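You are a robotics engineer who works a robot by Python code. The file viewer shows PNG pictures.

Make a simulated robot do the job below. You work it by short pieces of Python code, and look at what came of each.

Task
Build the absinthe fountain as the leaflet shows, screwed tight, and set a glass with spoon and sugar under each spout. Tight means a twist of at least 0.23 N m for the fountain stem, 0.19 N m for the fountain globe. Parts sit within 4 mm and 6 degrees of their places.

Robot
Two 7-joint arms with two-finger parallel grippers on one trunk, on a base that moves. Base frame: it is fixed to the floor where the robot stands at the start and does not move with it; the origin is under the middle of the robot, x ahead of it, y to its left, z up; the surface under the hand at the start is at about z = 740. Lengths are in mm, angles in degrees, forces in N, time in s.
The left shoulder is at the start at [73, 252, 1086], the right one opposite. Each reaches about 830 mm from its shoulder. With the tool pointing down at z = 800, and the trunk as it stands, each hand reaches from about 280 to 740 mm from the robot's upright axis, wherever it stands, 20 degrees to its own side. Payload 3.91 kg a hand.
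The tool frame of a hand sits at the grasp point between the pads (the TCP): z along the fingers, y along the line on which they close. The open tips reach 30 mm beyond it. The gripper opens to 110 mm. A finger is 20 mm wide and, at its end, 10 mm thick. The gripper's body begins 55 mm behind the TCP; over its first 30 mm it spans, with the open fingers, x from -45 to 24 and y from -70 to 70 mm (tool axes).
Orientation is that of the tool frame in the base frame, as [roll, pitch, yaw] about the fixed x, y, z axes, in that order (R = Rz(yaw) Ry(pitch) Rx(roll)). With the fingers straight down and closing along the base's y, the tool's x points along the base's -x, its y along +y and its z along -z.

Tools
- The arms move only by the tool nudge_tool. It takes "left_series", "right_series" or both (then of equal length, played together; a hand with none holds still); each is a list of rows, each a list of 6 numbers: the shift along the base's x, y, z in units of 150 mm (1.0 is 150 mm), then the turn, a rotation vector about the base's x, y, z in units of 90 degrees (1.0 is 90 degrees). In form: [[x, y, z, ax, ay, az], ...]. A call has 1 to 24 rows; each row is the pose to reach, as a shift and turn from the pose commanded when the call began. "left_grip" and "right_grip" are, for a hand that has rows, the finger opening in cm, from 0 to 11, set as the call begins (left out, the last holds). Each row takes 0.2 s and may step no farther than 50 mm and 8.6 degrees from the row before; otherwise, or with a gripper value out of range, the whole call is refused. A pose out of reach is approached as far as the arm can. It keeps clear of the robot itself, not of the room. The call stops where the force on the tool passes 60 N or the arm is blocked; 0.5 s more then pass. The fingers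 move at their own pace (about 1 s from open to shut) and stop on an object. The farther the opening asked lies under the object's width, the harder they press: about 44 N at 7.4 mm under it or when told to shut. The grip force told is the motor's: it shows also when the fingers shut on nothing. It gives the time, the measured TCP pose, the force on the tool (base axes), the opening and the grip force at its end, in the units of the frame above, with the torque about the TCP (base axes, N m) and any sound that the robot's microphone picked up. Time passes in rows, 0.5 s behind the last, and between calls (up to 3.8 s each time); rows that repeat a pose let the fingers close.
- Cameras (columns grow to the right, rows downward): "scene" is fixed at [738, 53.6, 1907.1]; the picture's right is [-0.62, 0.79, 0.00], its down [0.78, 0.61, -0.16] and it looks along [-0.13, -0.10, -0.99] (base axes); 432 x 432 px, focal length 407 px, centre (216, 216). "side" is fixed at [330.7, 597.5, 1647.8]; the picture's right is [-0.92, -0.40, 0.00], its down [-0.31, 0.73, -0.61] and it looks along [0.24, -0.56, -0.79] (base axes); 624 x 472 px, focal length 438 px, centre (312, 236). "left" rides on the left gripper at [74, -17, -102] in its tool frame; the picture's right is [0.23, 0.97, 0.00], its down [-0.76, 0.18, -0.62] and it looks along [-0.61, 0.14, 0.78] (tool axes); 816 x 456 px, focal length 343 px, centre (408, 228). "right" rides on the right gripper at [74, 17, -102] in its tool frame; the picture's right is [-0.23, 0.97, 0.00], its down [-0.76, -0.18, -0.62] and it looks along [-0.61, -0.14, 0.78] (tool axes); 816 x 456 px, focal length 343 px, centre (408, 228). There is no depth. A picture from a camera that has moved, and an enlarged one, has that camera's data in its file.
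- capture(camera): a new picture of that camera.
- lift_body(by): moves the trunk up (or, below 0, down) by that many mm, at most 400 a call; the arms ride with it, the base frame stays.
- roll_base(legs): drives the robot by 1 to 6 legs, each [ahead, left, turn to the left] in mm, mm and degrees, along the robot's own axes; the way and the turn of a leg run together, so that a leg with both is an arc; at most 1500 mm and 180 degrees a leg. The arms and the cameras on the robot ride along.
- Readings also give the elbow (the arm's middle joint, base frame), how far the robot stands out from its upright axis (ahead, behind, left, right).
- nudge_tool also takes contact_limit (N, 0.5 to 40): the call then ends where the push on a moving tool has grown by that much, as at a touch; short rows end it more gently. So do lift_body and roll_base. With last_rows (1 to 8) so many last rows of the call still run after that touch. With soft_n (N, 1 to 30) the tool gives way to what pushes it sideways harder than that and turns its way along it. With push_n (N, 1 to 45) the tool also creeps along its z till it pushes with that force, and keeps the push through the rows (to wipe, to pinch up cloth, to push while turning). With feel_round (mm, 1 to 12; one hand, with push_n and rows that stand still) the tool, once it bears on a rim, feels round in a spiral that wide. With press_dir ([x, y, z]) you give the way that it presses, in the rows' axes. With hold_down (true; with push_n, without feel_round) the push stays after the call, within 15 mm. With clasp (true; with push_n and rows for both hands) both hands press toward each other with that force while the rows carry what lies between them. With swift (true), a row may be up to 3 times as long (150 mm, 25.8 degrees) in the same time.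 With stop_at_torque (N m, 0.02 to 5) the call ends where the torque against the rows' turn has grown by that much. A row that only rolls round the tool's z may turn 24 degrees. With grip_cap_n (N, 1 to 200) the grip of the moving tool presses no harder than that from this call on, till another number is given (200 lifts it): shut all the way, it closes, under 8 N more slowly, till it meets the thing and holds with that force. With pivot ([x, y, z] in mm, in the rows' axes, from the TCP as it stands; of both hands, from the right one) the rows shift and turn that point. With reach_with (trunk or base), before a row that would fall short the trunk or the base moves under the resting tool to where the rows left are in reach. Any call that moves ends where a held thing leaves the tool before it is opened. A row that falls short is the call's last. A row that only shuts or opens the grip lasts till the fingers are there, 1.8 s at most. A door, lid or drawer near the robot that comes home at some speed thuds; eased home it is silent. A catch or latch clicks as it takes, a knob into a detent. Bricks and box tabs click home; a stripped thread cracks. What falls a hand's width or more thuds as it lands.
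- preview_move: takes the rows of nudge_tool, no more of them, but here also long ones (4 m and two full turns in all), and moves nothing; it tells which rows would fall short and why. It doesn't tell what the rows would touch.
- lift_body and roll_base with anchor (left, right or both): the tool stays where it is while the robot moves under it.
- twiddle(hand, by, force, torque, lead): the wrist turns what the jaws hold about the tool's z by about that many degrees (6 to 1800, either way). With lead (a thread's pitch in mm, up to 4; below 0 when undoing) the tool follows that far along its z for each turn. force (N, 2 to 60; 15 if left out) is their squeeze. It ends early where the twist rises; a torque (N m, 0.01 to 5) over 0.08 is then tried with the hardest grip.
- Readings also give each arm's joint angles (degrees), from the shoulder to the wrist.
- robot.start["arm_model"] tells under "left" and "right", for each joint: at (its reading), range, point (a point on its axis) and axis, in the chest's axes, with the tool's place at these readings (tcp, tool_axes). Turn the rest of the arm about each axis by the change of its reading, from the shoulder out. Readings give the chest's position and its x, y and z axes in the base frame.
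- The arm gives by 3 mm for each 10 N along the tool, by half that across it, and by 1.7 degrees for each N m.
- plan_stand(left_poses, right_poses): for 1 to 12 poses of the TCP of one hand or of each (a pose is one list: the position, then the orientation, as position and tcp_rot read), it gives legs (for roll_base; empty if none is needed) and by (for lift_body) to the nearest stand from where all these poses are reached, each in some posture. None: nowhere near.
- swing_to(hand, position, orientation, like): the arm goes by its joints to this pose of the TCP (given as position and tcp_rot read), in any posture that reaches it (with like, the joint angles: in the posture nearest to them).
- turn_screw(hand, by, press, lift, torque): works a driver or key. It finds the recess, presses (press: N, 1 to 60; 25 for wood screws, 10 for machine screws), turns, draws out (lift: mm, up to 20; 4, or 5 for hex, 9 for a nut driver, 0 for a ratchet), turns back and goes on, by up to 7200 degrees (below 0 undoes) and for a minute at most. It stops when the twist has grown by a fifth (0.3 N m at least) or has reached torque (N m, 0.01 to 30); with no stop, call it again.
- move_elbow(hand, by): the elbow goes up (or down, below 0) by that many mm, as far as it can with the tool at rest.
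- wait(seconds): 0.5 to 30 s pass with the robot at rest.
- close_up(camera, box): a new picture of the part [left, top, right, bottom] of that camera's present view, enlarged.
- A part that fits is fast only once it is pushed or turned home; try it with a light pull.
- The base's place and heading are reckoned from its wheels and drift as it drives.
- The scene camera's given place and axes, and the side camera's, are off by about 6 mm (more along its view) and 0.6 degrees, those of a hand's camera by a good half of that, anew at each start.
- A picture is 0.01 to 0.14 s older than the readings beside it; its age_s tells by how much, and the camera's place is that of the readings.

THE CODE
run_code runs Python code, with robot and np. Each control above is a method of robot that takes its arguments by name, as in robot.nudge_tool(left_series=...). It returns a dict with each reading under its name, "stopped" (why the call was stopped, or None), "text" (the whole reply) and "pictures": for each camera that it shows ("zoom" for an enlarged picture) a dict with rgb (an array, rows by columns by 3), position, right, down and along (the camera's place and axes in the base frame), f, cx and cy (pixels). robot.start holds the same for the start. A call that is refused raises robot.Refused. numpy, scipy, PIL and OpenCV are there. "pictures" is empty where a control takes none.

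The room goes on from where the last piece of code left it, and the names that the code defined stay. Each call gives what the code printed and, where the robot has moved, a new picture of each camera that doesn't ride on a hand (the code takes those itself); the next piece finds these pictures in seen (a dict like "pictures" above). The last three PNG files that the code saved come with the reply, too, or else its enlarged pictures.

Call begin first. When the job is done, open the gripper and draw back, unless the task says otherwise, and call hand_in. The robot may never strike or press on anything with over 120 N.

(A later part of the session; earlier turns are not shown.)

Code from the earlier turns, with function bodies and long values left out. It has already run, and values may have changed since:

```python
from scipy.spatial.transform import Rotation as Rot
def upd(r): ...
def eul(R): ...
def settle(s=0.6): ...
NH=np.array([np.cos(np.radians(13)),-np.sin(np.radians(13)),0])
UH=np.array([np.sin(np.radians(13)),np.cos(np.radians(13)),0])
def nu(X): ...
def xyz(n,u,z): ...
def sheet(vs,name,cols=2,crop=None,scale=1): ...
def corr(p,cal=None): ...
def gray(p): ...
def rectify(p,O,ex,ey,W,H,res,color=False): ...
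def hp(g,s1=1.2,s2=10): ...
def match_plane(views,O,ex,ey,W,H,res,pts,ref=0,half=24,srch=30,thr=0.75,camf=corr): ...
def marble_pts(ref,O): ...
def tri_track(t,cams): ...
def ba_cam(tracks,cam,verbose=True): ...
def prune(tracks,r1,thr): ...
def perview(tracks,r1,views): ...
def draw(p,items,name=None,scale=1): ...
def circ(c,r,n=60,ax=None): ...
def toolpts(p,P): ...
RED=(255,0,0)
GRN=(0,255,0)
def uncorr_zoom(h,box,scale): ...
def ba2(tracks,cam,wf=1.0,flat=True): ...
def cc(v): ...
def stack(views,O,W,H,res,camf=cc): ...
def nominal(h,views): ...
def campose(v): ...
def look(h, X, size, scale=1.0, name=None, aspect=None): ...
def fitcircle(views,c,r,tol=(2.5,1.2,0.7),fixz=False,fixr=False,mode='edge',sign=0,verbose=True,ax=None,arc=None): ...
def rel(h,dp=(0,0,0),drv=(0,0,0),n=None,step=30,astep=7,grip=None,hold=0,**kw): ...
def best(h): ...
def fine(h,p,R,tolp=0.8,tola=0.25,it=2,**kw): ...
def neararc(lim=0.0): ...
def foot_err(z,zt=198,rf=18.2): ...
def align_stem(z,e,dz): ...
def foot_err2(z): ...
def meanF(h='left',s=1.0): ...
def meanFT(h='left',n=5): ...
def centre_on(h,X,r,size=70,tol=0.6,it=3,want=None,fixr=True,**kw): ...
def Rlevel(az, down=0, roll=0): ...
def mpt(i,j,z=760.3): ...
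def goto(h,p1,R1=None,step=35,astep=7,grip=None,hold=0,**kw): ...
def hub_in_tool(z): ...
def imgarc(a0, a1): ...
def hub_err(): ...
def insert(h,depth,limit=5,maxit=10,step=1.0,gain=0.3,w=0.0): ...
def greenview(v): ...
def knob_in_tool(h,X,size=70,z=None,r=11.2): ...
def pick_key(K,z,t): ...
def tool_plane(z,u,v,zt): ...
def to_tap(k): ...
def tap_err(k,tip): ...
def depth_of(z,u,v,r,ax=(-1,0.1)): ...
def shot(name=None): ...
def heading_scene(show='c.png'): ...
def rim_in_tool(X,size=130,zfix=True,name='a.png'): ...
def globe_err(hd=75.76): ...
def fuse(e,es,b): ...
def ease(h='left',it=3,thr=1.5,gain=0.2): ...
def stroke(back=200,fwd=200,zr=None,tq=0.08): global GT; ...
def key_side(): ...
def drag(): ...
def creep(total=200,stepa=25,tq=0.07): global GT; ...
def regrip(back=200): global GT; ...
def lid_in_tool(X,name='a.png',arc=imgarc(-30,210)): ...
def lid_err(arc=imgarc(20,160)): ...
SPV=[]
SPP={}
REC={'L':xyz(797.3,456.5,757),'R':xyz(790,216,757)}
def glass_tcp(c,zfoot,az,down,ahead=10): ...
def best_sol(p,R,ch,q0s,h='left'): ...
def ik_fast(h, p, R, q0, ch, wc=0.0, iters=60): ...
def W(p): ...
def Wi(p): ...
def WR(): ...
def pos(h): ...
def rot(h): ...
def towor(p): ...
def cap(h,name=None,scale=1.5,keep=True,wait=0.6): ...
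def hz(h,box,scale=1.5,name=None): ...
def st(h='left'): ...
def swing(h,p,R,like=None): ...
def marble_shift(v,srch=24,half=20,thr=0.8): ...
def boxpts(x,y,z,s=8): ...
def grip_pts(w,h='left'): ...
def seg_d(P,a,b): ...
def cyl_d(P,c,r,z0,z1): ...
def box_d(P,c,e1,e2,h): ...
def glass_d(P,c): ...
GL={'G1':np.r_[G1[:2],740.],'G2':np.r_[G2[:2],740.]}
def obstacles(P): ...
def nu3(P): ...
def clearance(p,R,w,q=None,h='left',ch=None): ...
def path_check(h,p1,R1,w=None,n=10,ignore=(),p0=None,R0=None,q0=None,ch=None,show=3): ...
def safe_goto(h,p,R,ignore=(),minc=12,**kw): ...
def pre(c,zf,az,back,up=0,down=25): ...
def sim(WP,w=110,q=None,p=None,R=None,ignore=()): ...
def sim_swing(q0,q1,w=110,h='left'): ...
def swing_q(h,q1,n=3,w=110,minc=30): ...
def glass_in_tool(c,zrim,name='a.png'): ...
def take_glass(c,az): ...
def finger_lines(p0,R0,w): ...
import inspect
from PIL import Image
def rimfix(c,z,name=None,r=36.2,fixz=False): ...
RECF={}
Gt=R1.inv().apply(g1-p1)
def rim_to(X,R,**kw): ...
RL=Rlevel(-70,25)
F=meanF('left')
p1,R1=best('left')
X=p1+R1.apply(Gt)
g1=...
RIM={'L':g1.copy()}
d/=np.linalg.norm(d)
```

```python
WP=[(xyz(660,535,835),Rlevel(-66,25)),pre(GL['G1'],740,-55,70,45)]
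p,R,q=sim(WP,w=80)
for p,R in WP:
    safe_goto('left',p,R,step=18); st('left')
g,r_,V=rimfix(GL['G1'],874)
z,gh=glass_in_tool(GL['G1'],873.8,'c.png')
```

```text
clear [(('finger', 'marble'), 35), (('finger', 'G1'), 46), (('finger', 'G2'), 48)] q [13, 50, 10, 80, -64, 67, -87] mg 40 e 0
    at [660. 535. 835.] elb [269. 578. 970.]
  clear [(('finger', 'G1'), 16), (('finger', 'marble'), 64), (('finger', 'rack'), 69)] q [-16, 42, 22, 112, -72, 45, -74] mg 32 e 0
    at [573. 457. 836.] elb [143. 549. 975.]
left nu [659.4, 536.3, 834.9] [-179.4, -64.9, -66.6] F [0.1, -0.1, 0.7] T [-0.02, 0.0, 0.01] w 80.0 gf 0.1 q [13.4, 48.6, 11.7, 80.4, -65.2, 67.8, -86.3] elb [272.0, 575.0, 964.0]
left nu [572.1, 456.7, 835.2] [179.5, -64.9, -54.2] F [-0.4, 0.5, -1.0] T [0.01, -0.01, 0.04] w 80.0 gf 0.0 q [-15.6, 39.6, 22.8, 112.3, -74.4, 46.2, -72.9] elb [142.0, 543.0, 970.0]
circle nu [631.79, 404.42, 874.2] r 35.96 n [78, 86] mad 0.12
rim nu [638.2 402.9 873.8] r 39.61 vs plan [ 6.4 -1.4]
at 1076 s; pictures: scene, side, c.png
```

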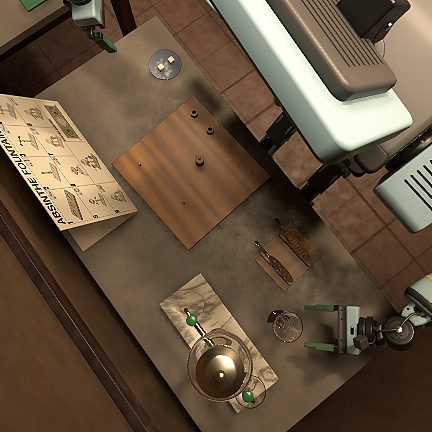

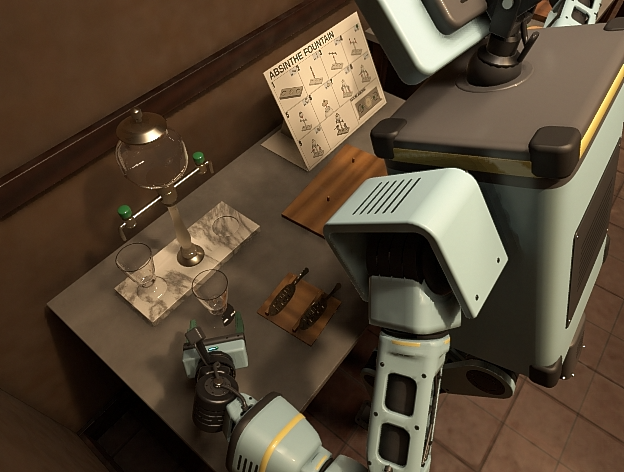

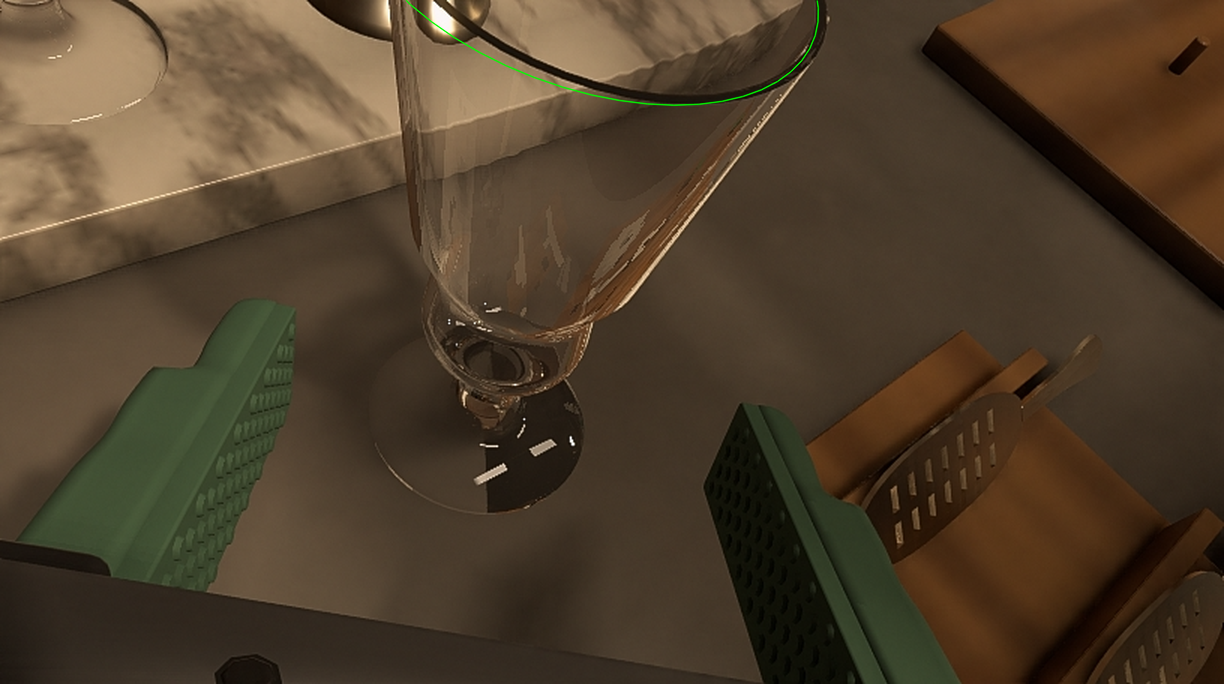

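```python
c=np.r_[g[:2],740]
p,R=pre(c,740,-55,65,0); safe_goto('left',p,R,step=12,contact_limit=4); fine('left',p,R); st('left')
p,R=pre(c,740,-55,-1.5,0); safe_goto('left',p,R,step=8,contact_limit=3,minc=8); fine('left',p,R,tolp=1.0); settle(); st('left')
r=rel('left',grip=5.4,hold=3); st('left')
a=look('scene',c+[0,0,60],160,1.2,'a.png'); Image.fromarray(np.asarray(cap('left')['rgb']).astype(np.uint8)).save('c.png')
```

```text
left nu [577.3, 454.5, 791.7] [179.5, -64.9, -54.7] F [-0.3, 0.3, 0.8] T [0.01, 0.01, -0.01] w 80.0 gf 0.1 q [-10.9, 36.8, 17.8, 104.8, -73.8, 47.2, -80.3] elb [157.0, 527.0, 948.0]
left nu [627.1, 410.0, 790.8] [-180.0, -64.6, -54.6] F [-0.2, 0.0, -0.2] T [0.01, -0.01, 0.01] w 80.0 gf 0.1 q [-1.4, 38.1, 6.8, 105.2, -83.4, 40.4, -69.8] elb [195.0, 531.0, 935.0]
left nu [627.1, 410.1, 790.8] [-180.0, -64.6, -54.6] F [-0.1, 0.4, -0.5] T [0.04, 0.01, 0.01] w 53.9 gf 0.0 q [-1.4, 38.1, 6.8, 105.2, -83.4, 40.4, -69.8] elb [195.0, 531.0, 935.0]
at 1091 s; pictures: scene, side, a.png, c.png
```

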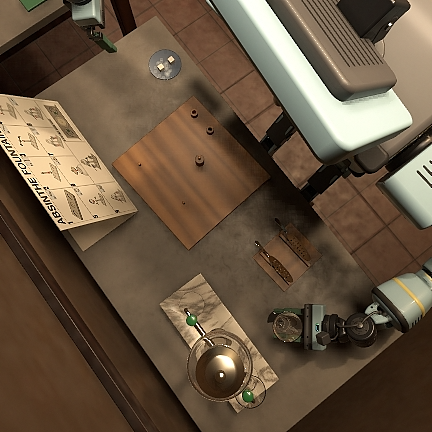

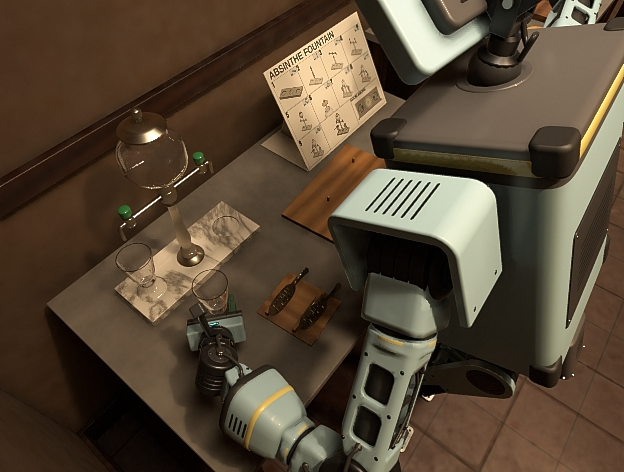

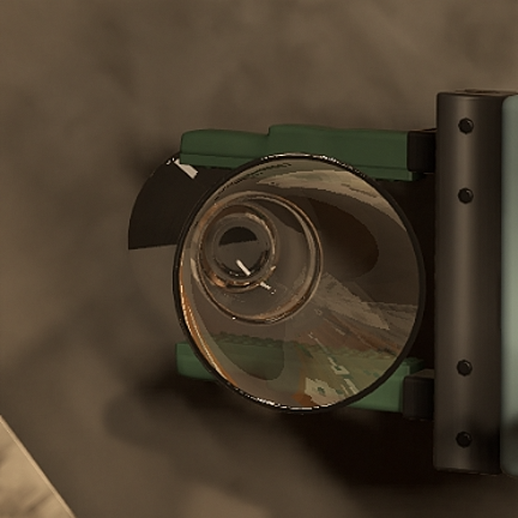

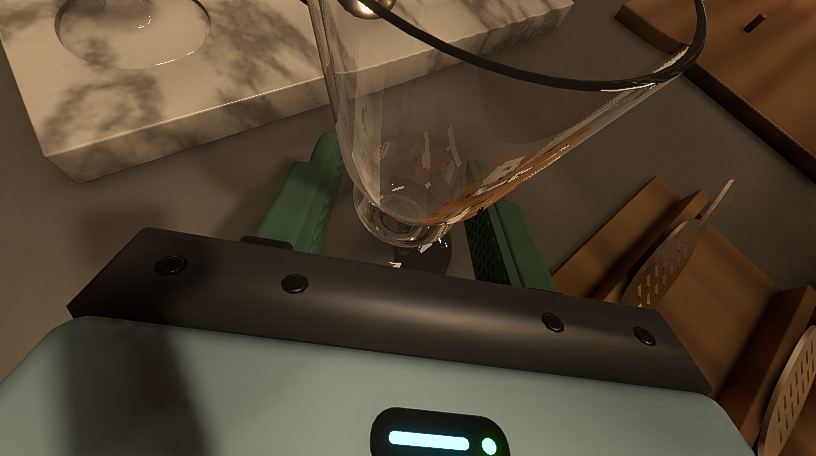

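```python
r=rel('left',grip=4.7,hold=2); r=rel('left',grip=0,hold=6,grip_cap_n=15); settle(); st('left')
g0,r_,V=rimfix(c,874); p0,R0=best('left'); Gt0=R0.inv().apply(g0-p0); print('in tool',Gt0.round(2)); RG=R0
ref_c=np.asarray(cap('left')['rgb']).copy()
r=rel('left',(0,0,18),n=4,hold=1); settle(); st('left')
g1,r_,V=rimfix(g0,892); p1,R1=best('left'); Gt=R1.inv().apply(g1-p1); print('in tool',Gt.round(2))
cc=np.asarray(cap('left')['rgb']); Image.fromarray(((cc.astype(float)+ref_c)/2).astype(np.uint8)).save('c.png')
RR=Rot.from_euler('z',9.6,degrees=True)*RG
print(RR.as_euler('xyz',degrees=True))
dR=RR.apply([0,0,1]); dR[2]=0; dR/=np.linalg.norm(dR)
WP=[rim_to(np.r_[c[:2],915],RG),rim_to(xyz(670,300,915),RR),rim_to(np.r_[RECF['R'][:2],910]-60*dR,RR),rim_to(np.r_[RECF['R'][:2],905],RR),rim_to(np.r_[RECF['R'][:2],891],RR)]
sim(WP,w=42,ignore=('G1',))
```

```text
left nu [627.0, 409.8, 790.9] [-180.0, -64.6, -54.7] F [-0.5, 0.3, -0.5] T [-0.01, 0.0, 0.05] w 41.9 gf 12.9 q [-1.4, 38.1, 6.8, 105.2, -83.4, 40.4, -69.8] elb [195.0, 531.0, 935.0]
circle nu [632.12, 404.94, 874.43] r 36.01 n [52, 84] mad 0.12
in tool [ 78.5  -0.1 -30. ]
left nu [627.3, 409.5, 807.8] [180.0, -64.6, -54.6] F [-0.2, 0.2, -2.8] T [0.02, 0.06, 0.01] w 41.9 gf 13.0 q [-2.4, 39.9, 7.8, 108.2, -84.3, 39.9, -66.0] elb [195.0, 537.0, 942.0]
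circle nu [632.46, 405.17, 892.1] r 36.02 n [46, 87] mad 0.11
in tool [ 78.5  -0.2 -30. ]
[180.  -64.7 -45. ]
  clear [(('finger', 'rack'), 48), (('finger', 'table'), 48), (('body', 'table'), 56)] q [-4, 42, 9, 112, -86, 39, -61] mg 32 e 0
    at [627. 409. 831.] elb [193. 548. 951.]
  clear [(('body', 'rack'), 45), (('finger', 'marble'), 54), (('finger', 'rack'), 57)] q [6, 26, -3, 120, -131, 39, -27] mg 24 e 0
    at [664. 303. 831.] elb [219. 467. 887.]
  clear [(('finger', 'marble'), 44), (('forearm', 'rack'), 46), (('body', 'stem'), 47)] q [20, 17, -9, 109, -139, 43, -26] mg 25 e 0
    at [733. 252. 826.] elb [289. 412. 862.]
  clear [(('body', 'tap'), 27), (('body', 'stem'), 27), (('body', 'manifold'), 29)] q [29, 11, -12, 99, -142, 42, -27] mg 22 e 0
    at [784. 220. 821.] elb [339. 380. 861.]
  clear [(('finger', 'marble'), 25), (('body', 'stem'), 27), (('body', 'tap'), 27)] q [28, 11, -13, 97, -141, 40, -29] mg 22 e 0
    at [784. 220. 807.] elb [338. 380. 861.]
at 1099 s; pictures: scene, side, c.png
```

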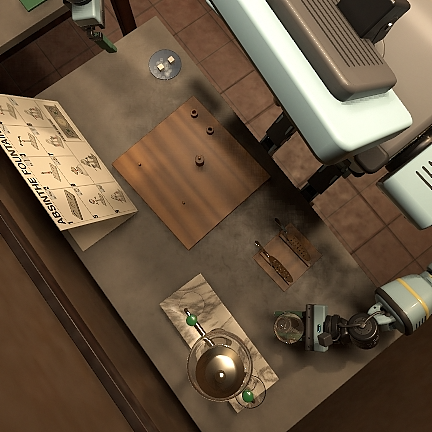

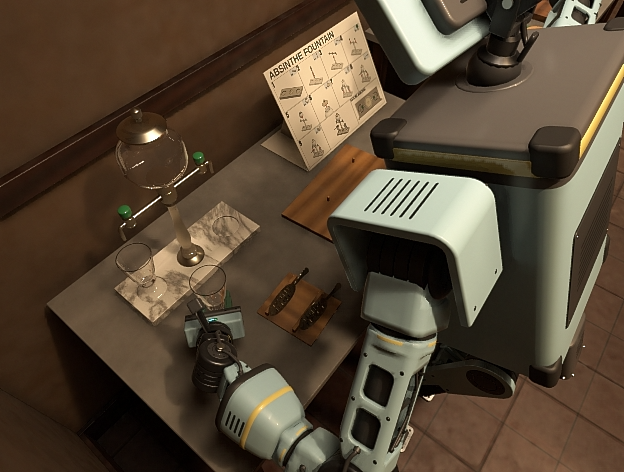

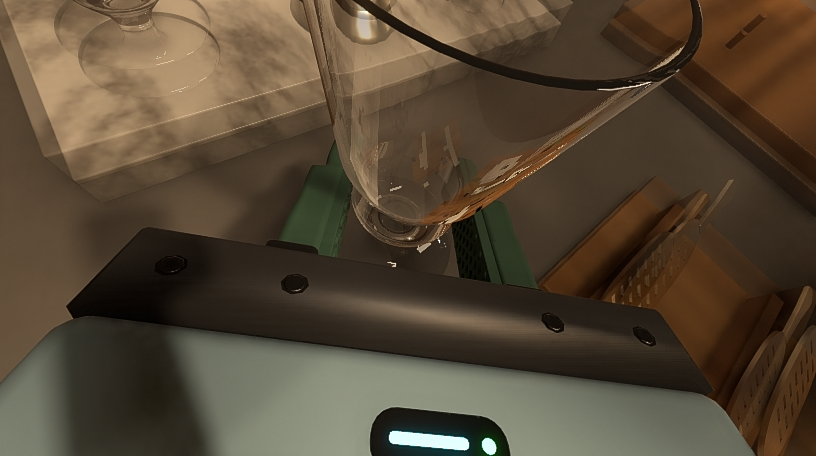

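```python
for p,R in WP[:3]:
    safe_goto('left',p,R,ignore=('G1',),step=14,astep=3); st('left')
settle(); p1,R1=best('left'); X=p1+R1.apply(Gt); g1,r_,V=rimfix(X,X[2]); print('in tool',R1.inv().apply(g1-p1).round(2))
cc=np.asarray(cap('left')['rgb']); Image.fromarray(cc.astype(np.uint8)).save('c.png')
```

```text
left nu [624.7, 409.7, 831.3] [180.0, -65.2, -55.1] F [1.1, -0.4, -2.8] T [0.03, 0.02, -0.02] w 41.9 gf 12.7 q [-3.9, 41.9, 9.8, 111.6, -84.2, 40.1, -62.8] elb [191.0, 548.0, 947.0]
left nu [666.1, 301.0, 832.3] [179.6, -64.6, -44.6] F [-0.2, 0.1, -2.7] T [-0.01, 0.02, -0.01] w 41.9 gf 13.4 q [6.3, 25.8, -3.3, 119.8, -131.5, 39.2, -26.5] elb [221.0, 464.0, 885.0]
left nu [732.5, 252.9, 826.0] [179.7, -64.6, -44.5] F [0.4, 0.3, -3.1] T [0.0, 0.02, -0.02] w 41.9 gf 13.2 q [19.7, 17.5, -9.8, 109.3, -139.3, 42.3, -25.0] elb [290.0, 418.0, 865.0]
circle nu [740.05, 249.58, 909.13] r 35.97 n [83, 81] mad 0.12
in tool [ 78.7  -1.3 -28.8]
at 1108 s; pictures: scene, side, c.png
```

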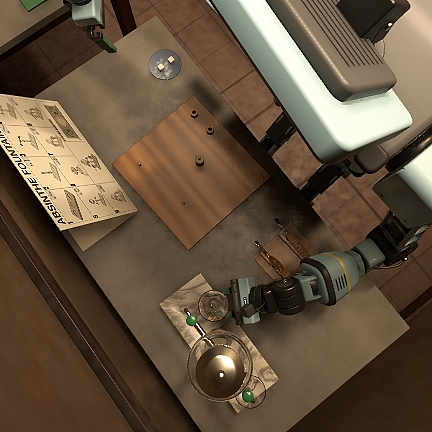

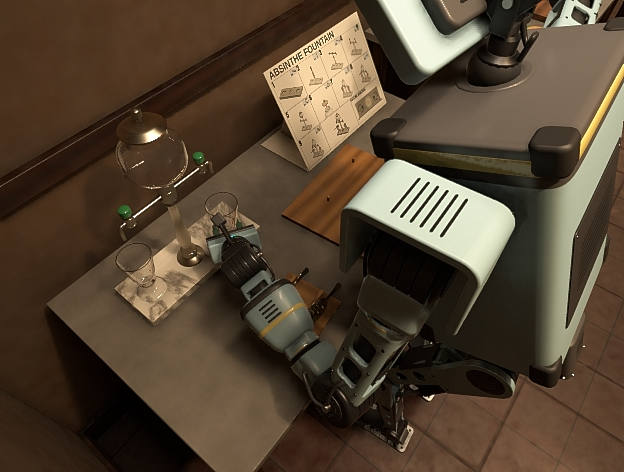

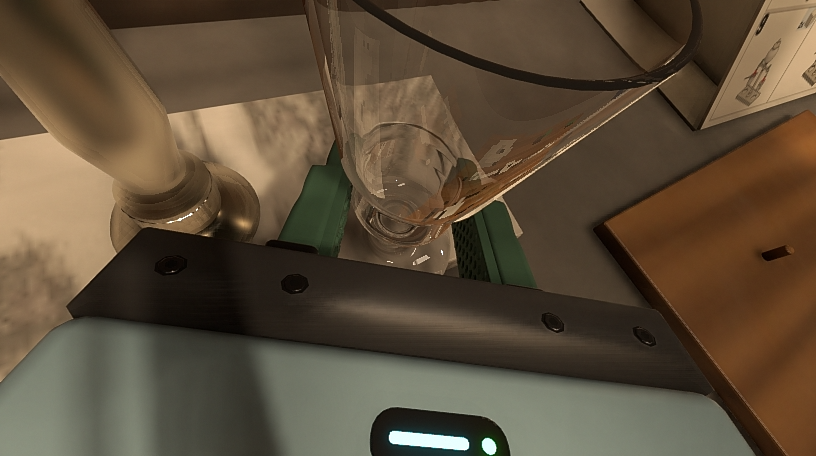

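```python
Gt=R1.inv().apply(g1-p1)
RT=xyz(789.6,216.6,0)
p,R=rim_to(np.r_[RT[:2],905],RR); safe_goto('left',p,R,ignore=('G1',),step=8,contact_limit=3); st('left')
p,R=rim_to(np.r_[RT[:2],899.5],RR); fine('left',p,R); settle(); st('left')
p1,R1=best('left'); X=p1+R1.apply(Gt); g1,r_,V=rimfix(X,X[2],'r'); print('in tool',R1.inv().apply(g1-p1).round(2))
v=look('side',np.r_[RT[:2],790],150,1.5); draw(v,[(circ(RECF['R'],34.5),GRN,'line'),(circ(g1-[0,0,131],32.5),RED,'line')],'c.png')
```

```text
left nu [783.0, 220.0, 821.6] [179.7, -64.6, -45.2] F [-0.3, 0.2, -2.8] T [0.02, 0.04, 0.04] w 41.9 gf 12.4 q [28.8, 12.7, -13.3, 99.2, -142.0, 41.9, -25.7] elb [343.0, 385.0, 864.0]
left nu [782.8, 219.1, 817.0] [179.6, -65.0, -44.9] F [0.0, -0.7, -3.6] T [0.02, -0.01, 0.02] w 41.9 gf 12.9 q [28.6, 12.9, -13.6, 98.3, -140.9, 40.4, -26.6] elb [338.0, 386.0, 864.0]
circle nu [789.58, 217.3, 899.35] r 36.05 n [80, 78] mad 0.14
in tool [ 78.8  -0.5 -29.1]
at 1116 s; pictures: scene, side, r0.png, r1.png, c.png
```

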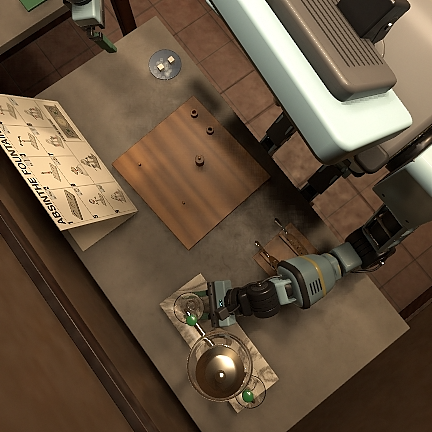

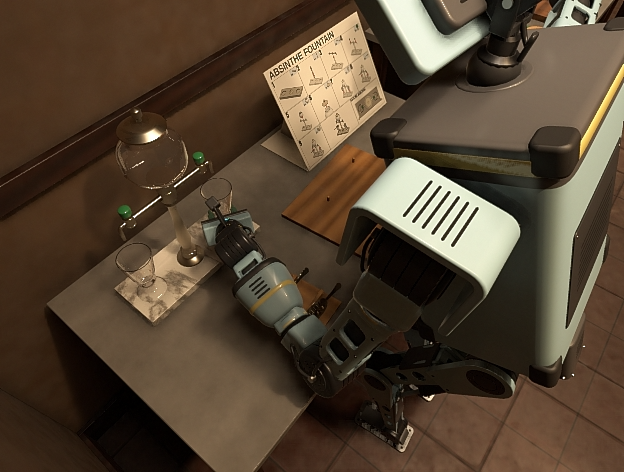

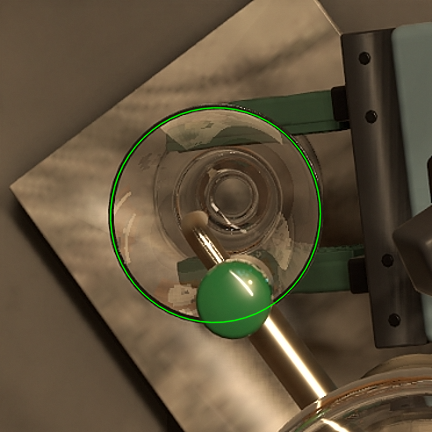

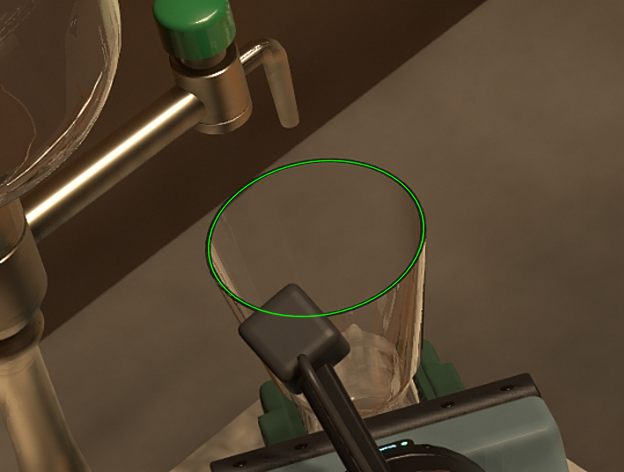

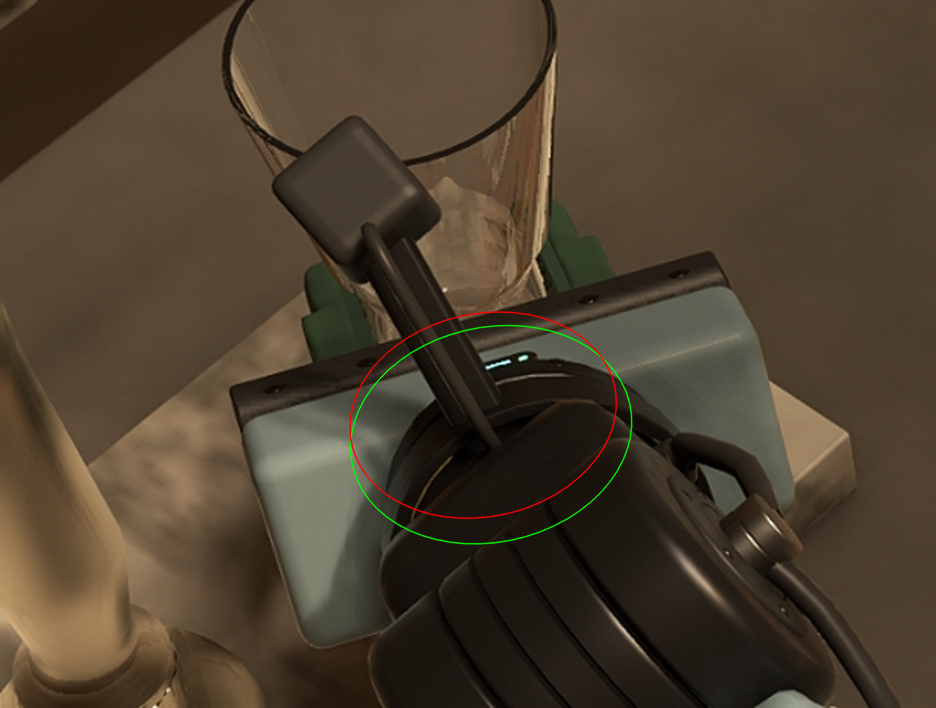

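```python
z0=pos('left')[2]
r=rel('left',-0.5*UH+[0,0,-11],n=18,contact_limit=2.8); settle(); st('left'); print('dz',pos('left')[2]-z0)
p1,R1=best('left'); X=p1+R1.apply(Gt); g1,r_,V=rimfix(X,X[2]); print('in tool',R1.inv().apply(g1-p1).round(2)); print(meanF('left'))
```

```text
STOP: stopped in row 18 (left hand): the force on the tool changed by as much as was asked; the commanded pose now lies on the row's line, as far along as the tool got
left nu [783.1, 219.2, 807.4] [179.9, -65.0, -45.1] F [0.3, -0.4, 0.6] T [0.05, -0.03, 0.01] w 41.9 gf 12.6 q [28.4, 13.0, -14.0, 97.0, -140.2, 38.8, -27.7] elb [335.0, 389.0, 861.0]
dz -7.100000000000023
circle nu [789.19, 216.69, 890.67] r 36.01 n [80, 80] mad 0.14
in tool [ 78.7  -0.8 -28.5]
[-0.2 -0.2 -0.2]
at 1122 s; pictures: scene, side, 1779_zoom.png, 1781_zoom.png
```

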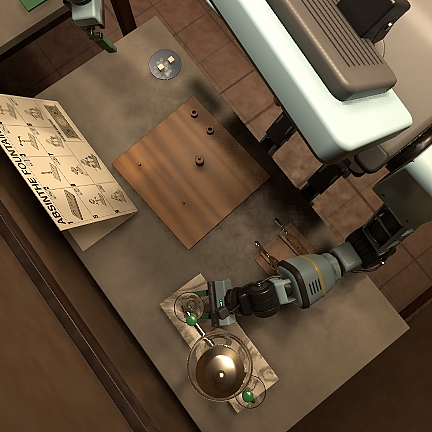

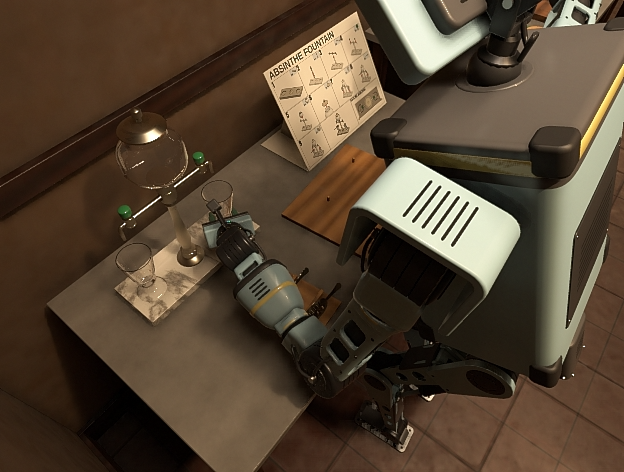

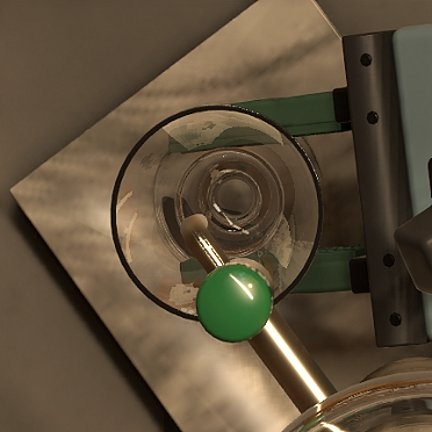

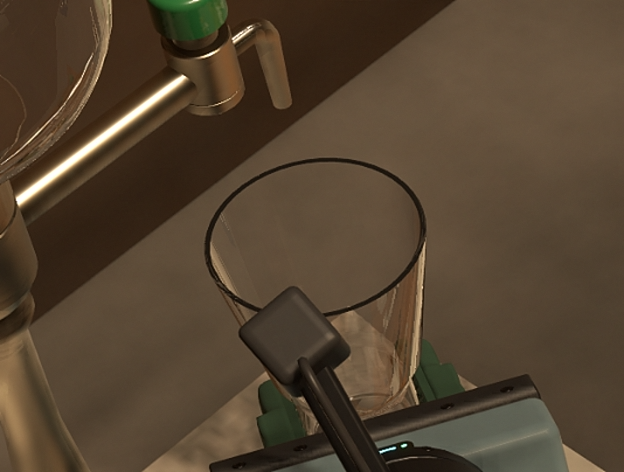

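```python
r=rel('left',grip=5.0,hold=3); r=rel('left',grip=7.0,hold=3); st('left')
GL['G1']=xyz(789.2,216.7,757)
p=pos('left')-dR*85+[0,0,8]
sim([(p,rot('left'))],w=70,ignore=('G1',))
safe_goto('left',p,rot('left'),ignore=('G1',),step=10,contact_limit=4); st('left')
safe_goto('left',xyz(660,270,900),Rlevel(-45,35),step=15,astep=3); st('left')
RIM['R'],_,_=rimfix(GL['G1'],891); RIM['L'],_,_=rimfix(GL['G2'],891)
Image.fromarray(np.asarray(cap('left')['rgb']).astype(np.uint8)).save('c.png')
```

```text
left nu [783.1, 219.2, 807.4] [179.9, -65.0, -45.1] F [0.6, -0.5, -0.5] T [0.01, 0.01, 0.01] w 69.6 gf 0.1 q [28.4, 13.0, -14.0, 97.0, -140.2, 38.8, -27.7] elb [335.0, 389.0, 861.0]
  clear [(('finger', 'marble'), 26), (('body', 'stem'), 28), (('forearm', 'rack'), 31)] q [15, 19, -9, 111, -136, 40, -28] mg 24 e 0
    at [711. 264. 815.] elb [266. 427. 866.]
left nu [710.7, 265.9, 814.7] [179.9, -65.0, -45.1] F [0.1, 0.1, -0.1] T [0.0, 0.0, 0.02] w 69.6 gf 0.1 q [15.6, 20.5, -9.3, 110.9, -135.7, 39.0, -27.0] elb [267.0, 433.0, 867.0]
left nu [659.5, 270.4, 901.4] [179.8, -54.8, -44.5] F [0.7, 0.0, -0.1] T [-0.03, -0.02, -0.02] w 69.6 gf 0.1 q [15.5, 21.9, -4.8, 133.0, -145.6, 67.6, -9.6] elb [269.0, 444.0, 870.0]
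circle nu [789.14, 216.67, 890.45] r 36.03 n [80, 86] mad 0.16
circle nu [797.94, 457.2, 891.08] r 36.04 n [59, 89] mad 0.11
at 1132 s; pictures: scene, side, c.png
```

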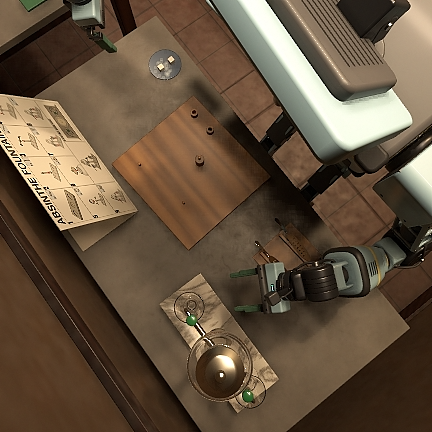

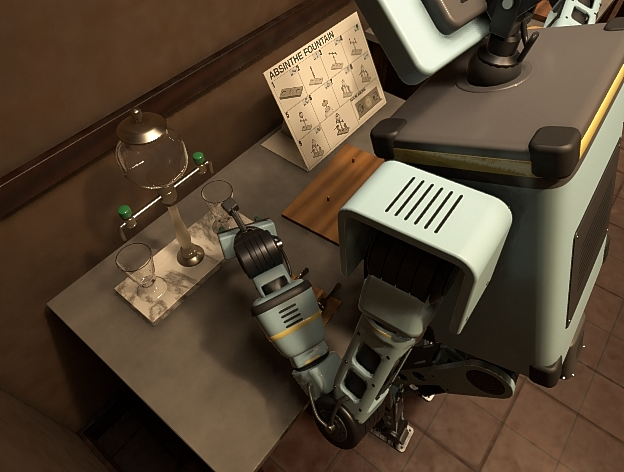

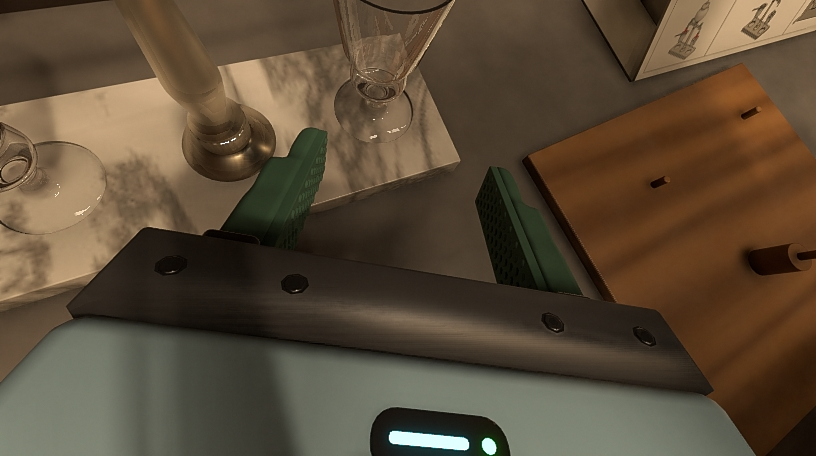

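```python
WP=[(xyz(600,400,900),Rlevel(-70,40)),(xyz(520,420,850),Rlevel(-100,35))]
sim(WP,w=70)
for p,R in WP: safe_goto('left',p,R,step=20,astep=4); st('left')
RK=xyz(497,262,755)
look('scene',RK,240,2,'a.png'); look('side',RK,240,2,'b.png'); v=look('left',RK,200,1.6,'c.png')
print(SPP, type(SPV), len(SPV))
```

```text
clear [(('body', 'globe'), 72), (('finger', 'stem'), 77), (('finger', 'G1'), 83)] q [2, 47, 18, 123, -94, 68, -47] mg 11 e 0
    at [600. 400. 900.] elb [221. 568. 965.]
  clear [(('finger', 'rack'), 72), (('finger', 'table'), 85), (('body', 'table'), 109)] q [-5, 51, 16, 110, -73, 82, -87] mg 23 e 0
    at [520. 420. 850.] elb [205. 582. 986.]
left nu [601.0, 397.9, 899.2] [179.7, -50.1, -70.0] F [-0.1, -0.7, -0.2] T [-0.03, 0.0, -0.03] w 69.6 gf 0.1 q [2.5, 45.7, 17.5, 122.5, -94.1, 69.2, -47.0] elb [222.0, 565.0, 963.0]
left nu [519.0, 421.4, 850.9] [-179.4, -55.1, -100.2] F [0.2, 0.4, -0.5] T [0.03, 0.01, 0.04] w 69.6 gf 0.0 q [-4.0, 47.0, 18.6, 110.0, -75.4, 85.9, -86.1] elb [203.0, 569.0, 972.0]
{'far': {'end': array([571.2,  64.7, 755.4]), 'jun': array([580.3, 121. , 757.9]), 'tip': array([598.8, 214.4, 757.1])}, 'near': {'end': array([484. ,  70. , 750.2]), 'jun': array([497.1, 125.6, 754.7]), 'tip': array([521.1, 218. , 756.6])}} <class 'list'> 2
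at 1138 s; pictures: scene, side, a.png, b.png, c.png
```

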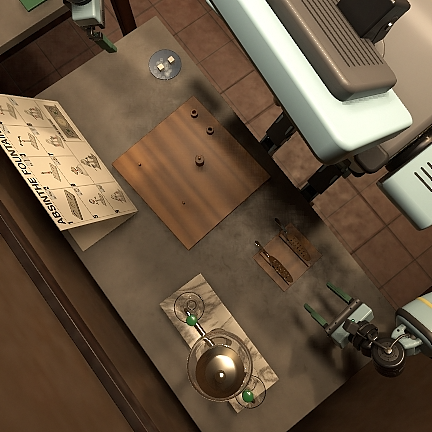

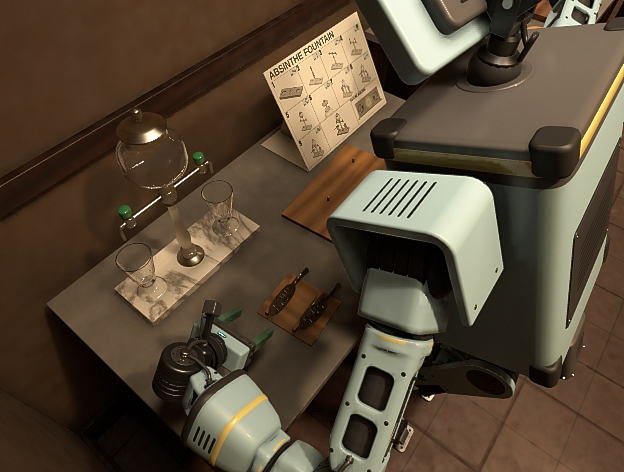

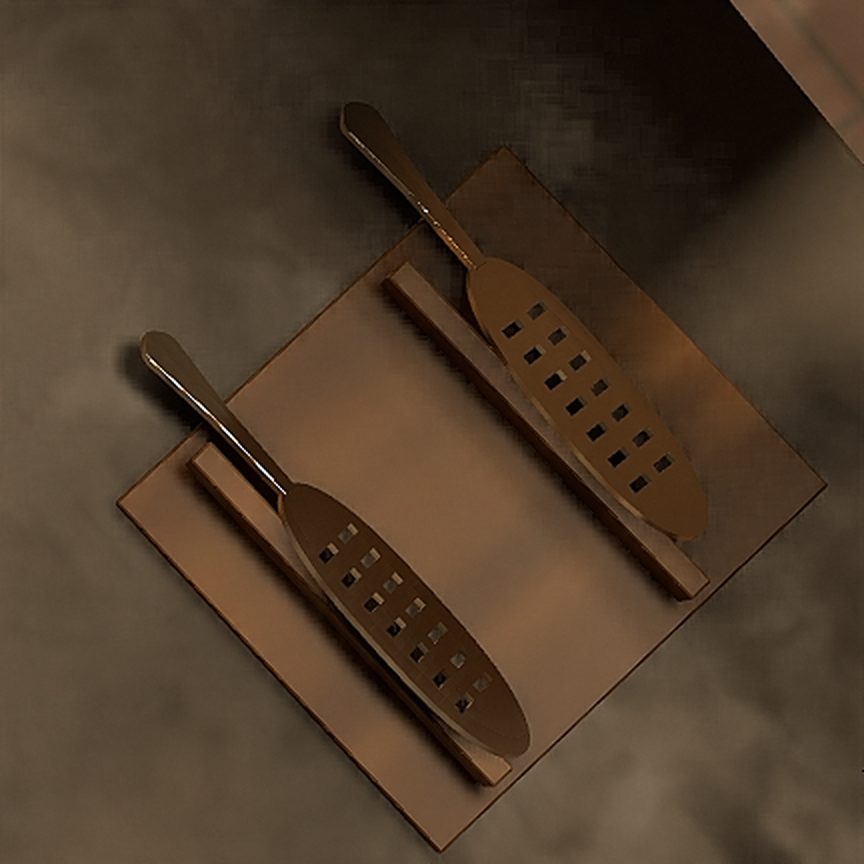

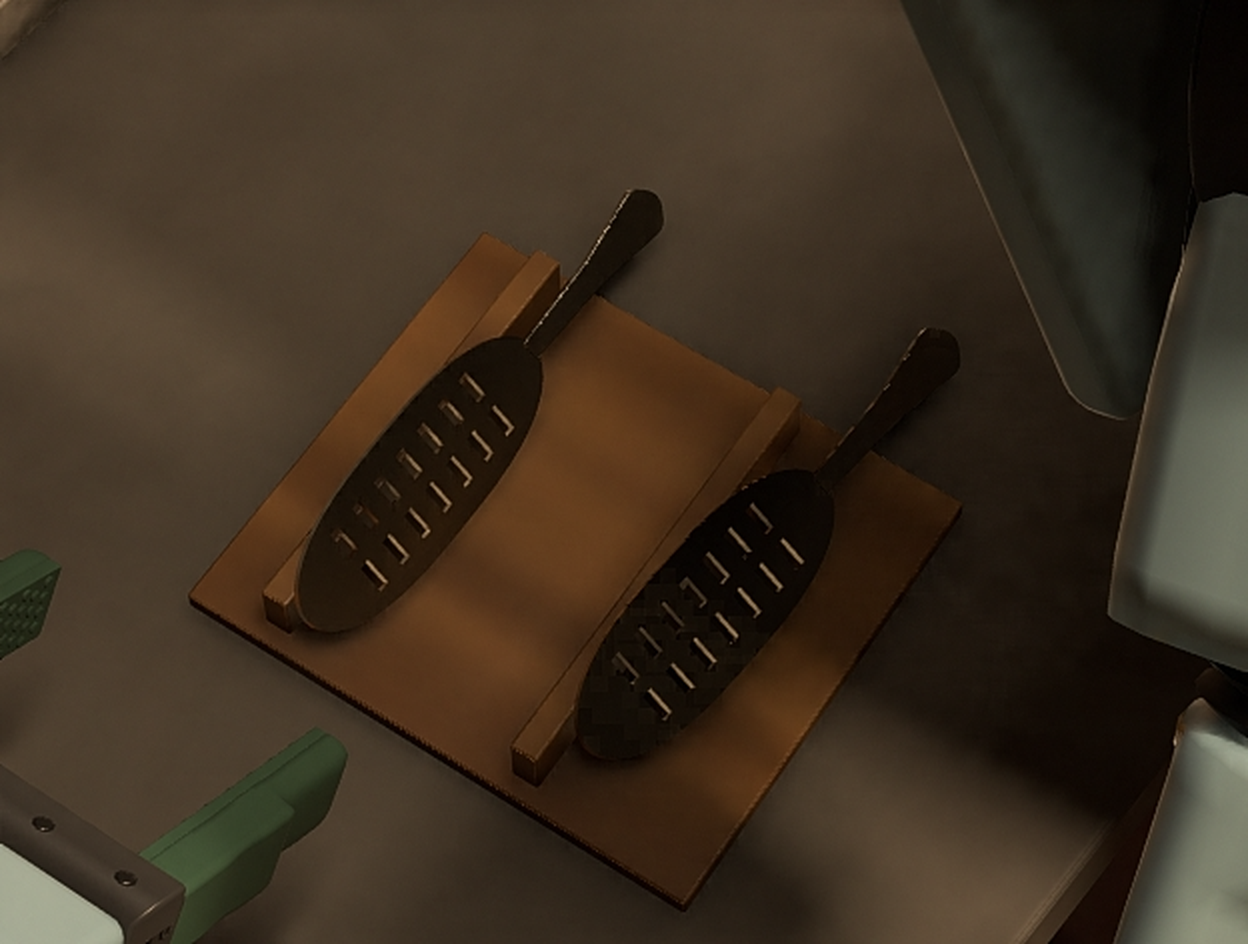

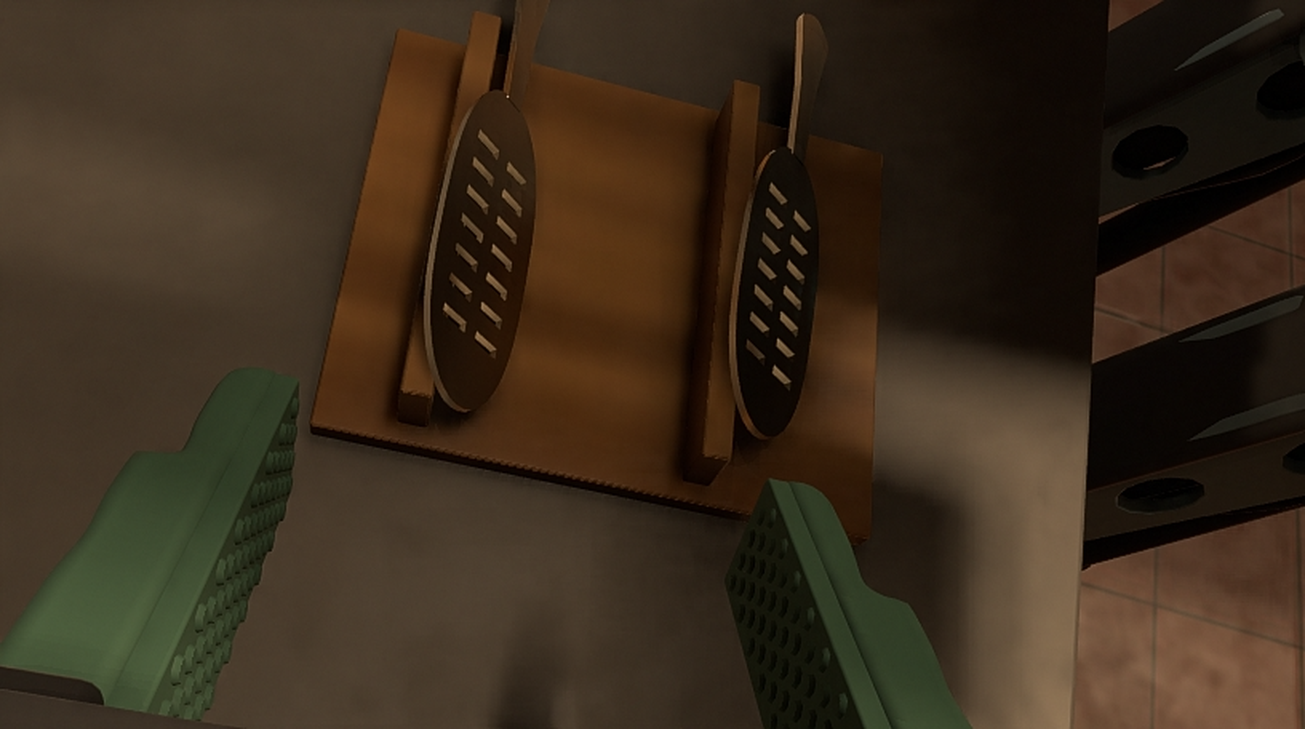

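```python
SV={'scene':look('scene',RK,240,2),'side':look('side',RK,240,2),'left':v}
SVk={k:[look('scene',(SPP[k]['tip']+SPP[k]['end'])/2,170,2),look('side',(SPP[k]['tip']+SPP[k]['end'])/2,170,2),v] for k in SPP}
def spframe(k,rho):
    e=SPP[k]['tip']-SPP[k]['end']; e/=np.linalg.norm(e)
    w=np.cross([0,0,1.],e); w/=np.linalg.norm(w); n=np.cross(e,w)
    R=Rot.from_matrix(np.c_[e,w,n])*Rot.from_euler('x',-rho,degrees=True)
    return SPP[k]['tip']-48*e,R
c,R=spframe('far',40); print(nu(c),nu(R.apply([0,0,1])))
def sprect(vw,c,R,mm=0.16):
    ex,ey=R.apply([1,0,0]),R.apply([0,1,0])
    return rectify(vw,c-112*ex+28*ey,ex,-ey,int(168/mm),int(56/mm),mm)
def gam(im): return (255*np.clip(np.asarray(im,float)/160,0,1)**0.6).astype(np.uint8)
for k in ['far','near']:
    c,R=spframe(k,42)
    Image.fromarray(np.vstack([gam(sprect(vw,c,R)) for vw in SVk[k]])).save(k+'.png')
```

```text
[537.4 295.7 756.6] [-0.6 -0.   0.8]
at 1138 s; pictures: far.png, near.png
```

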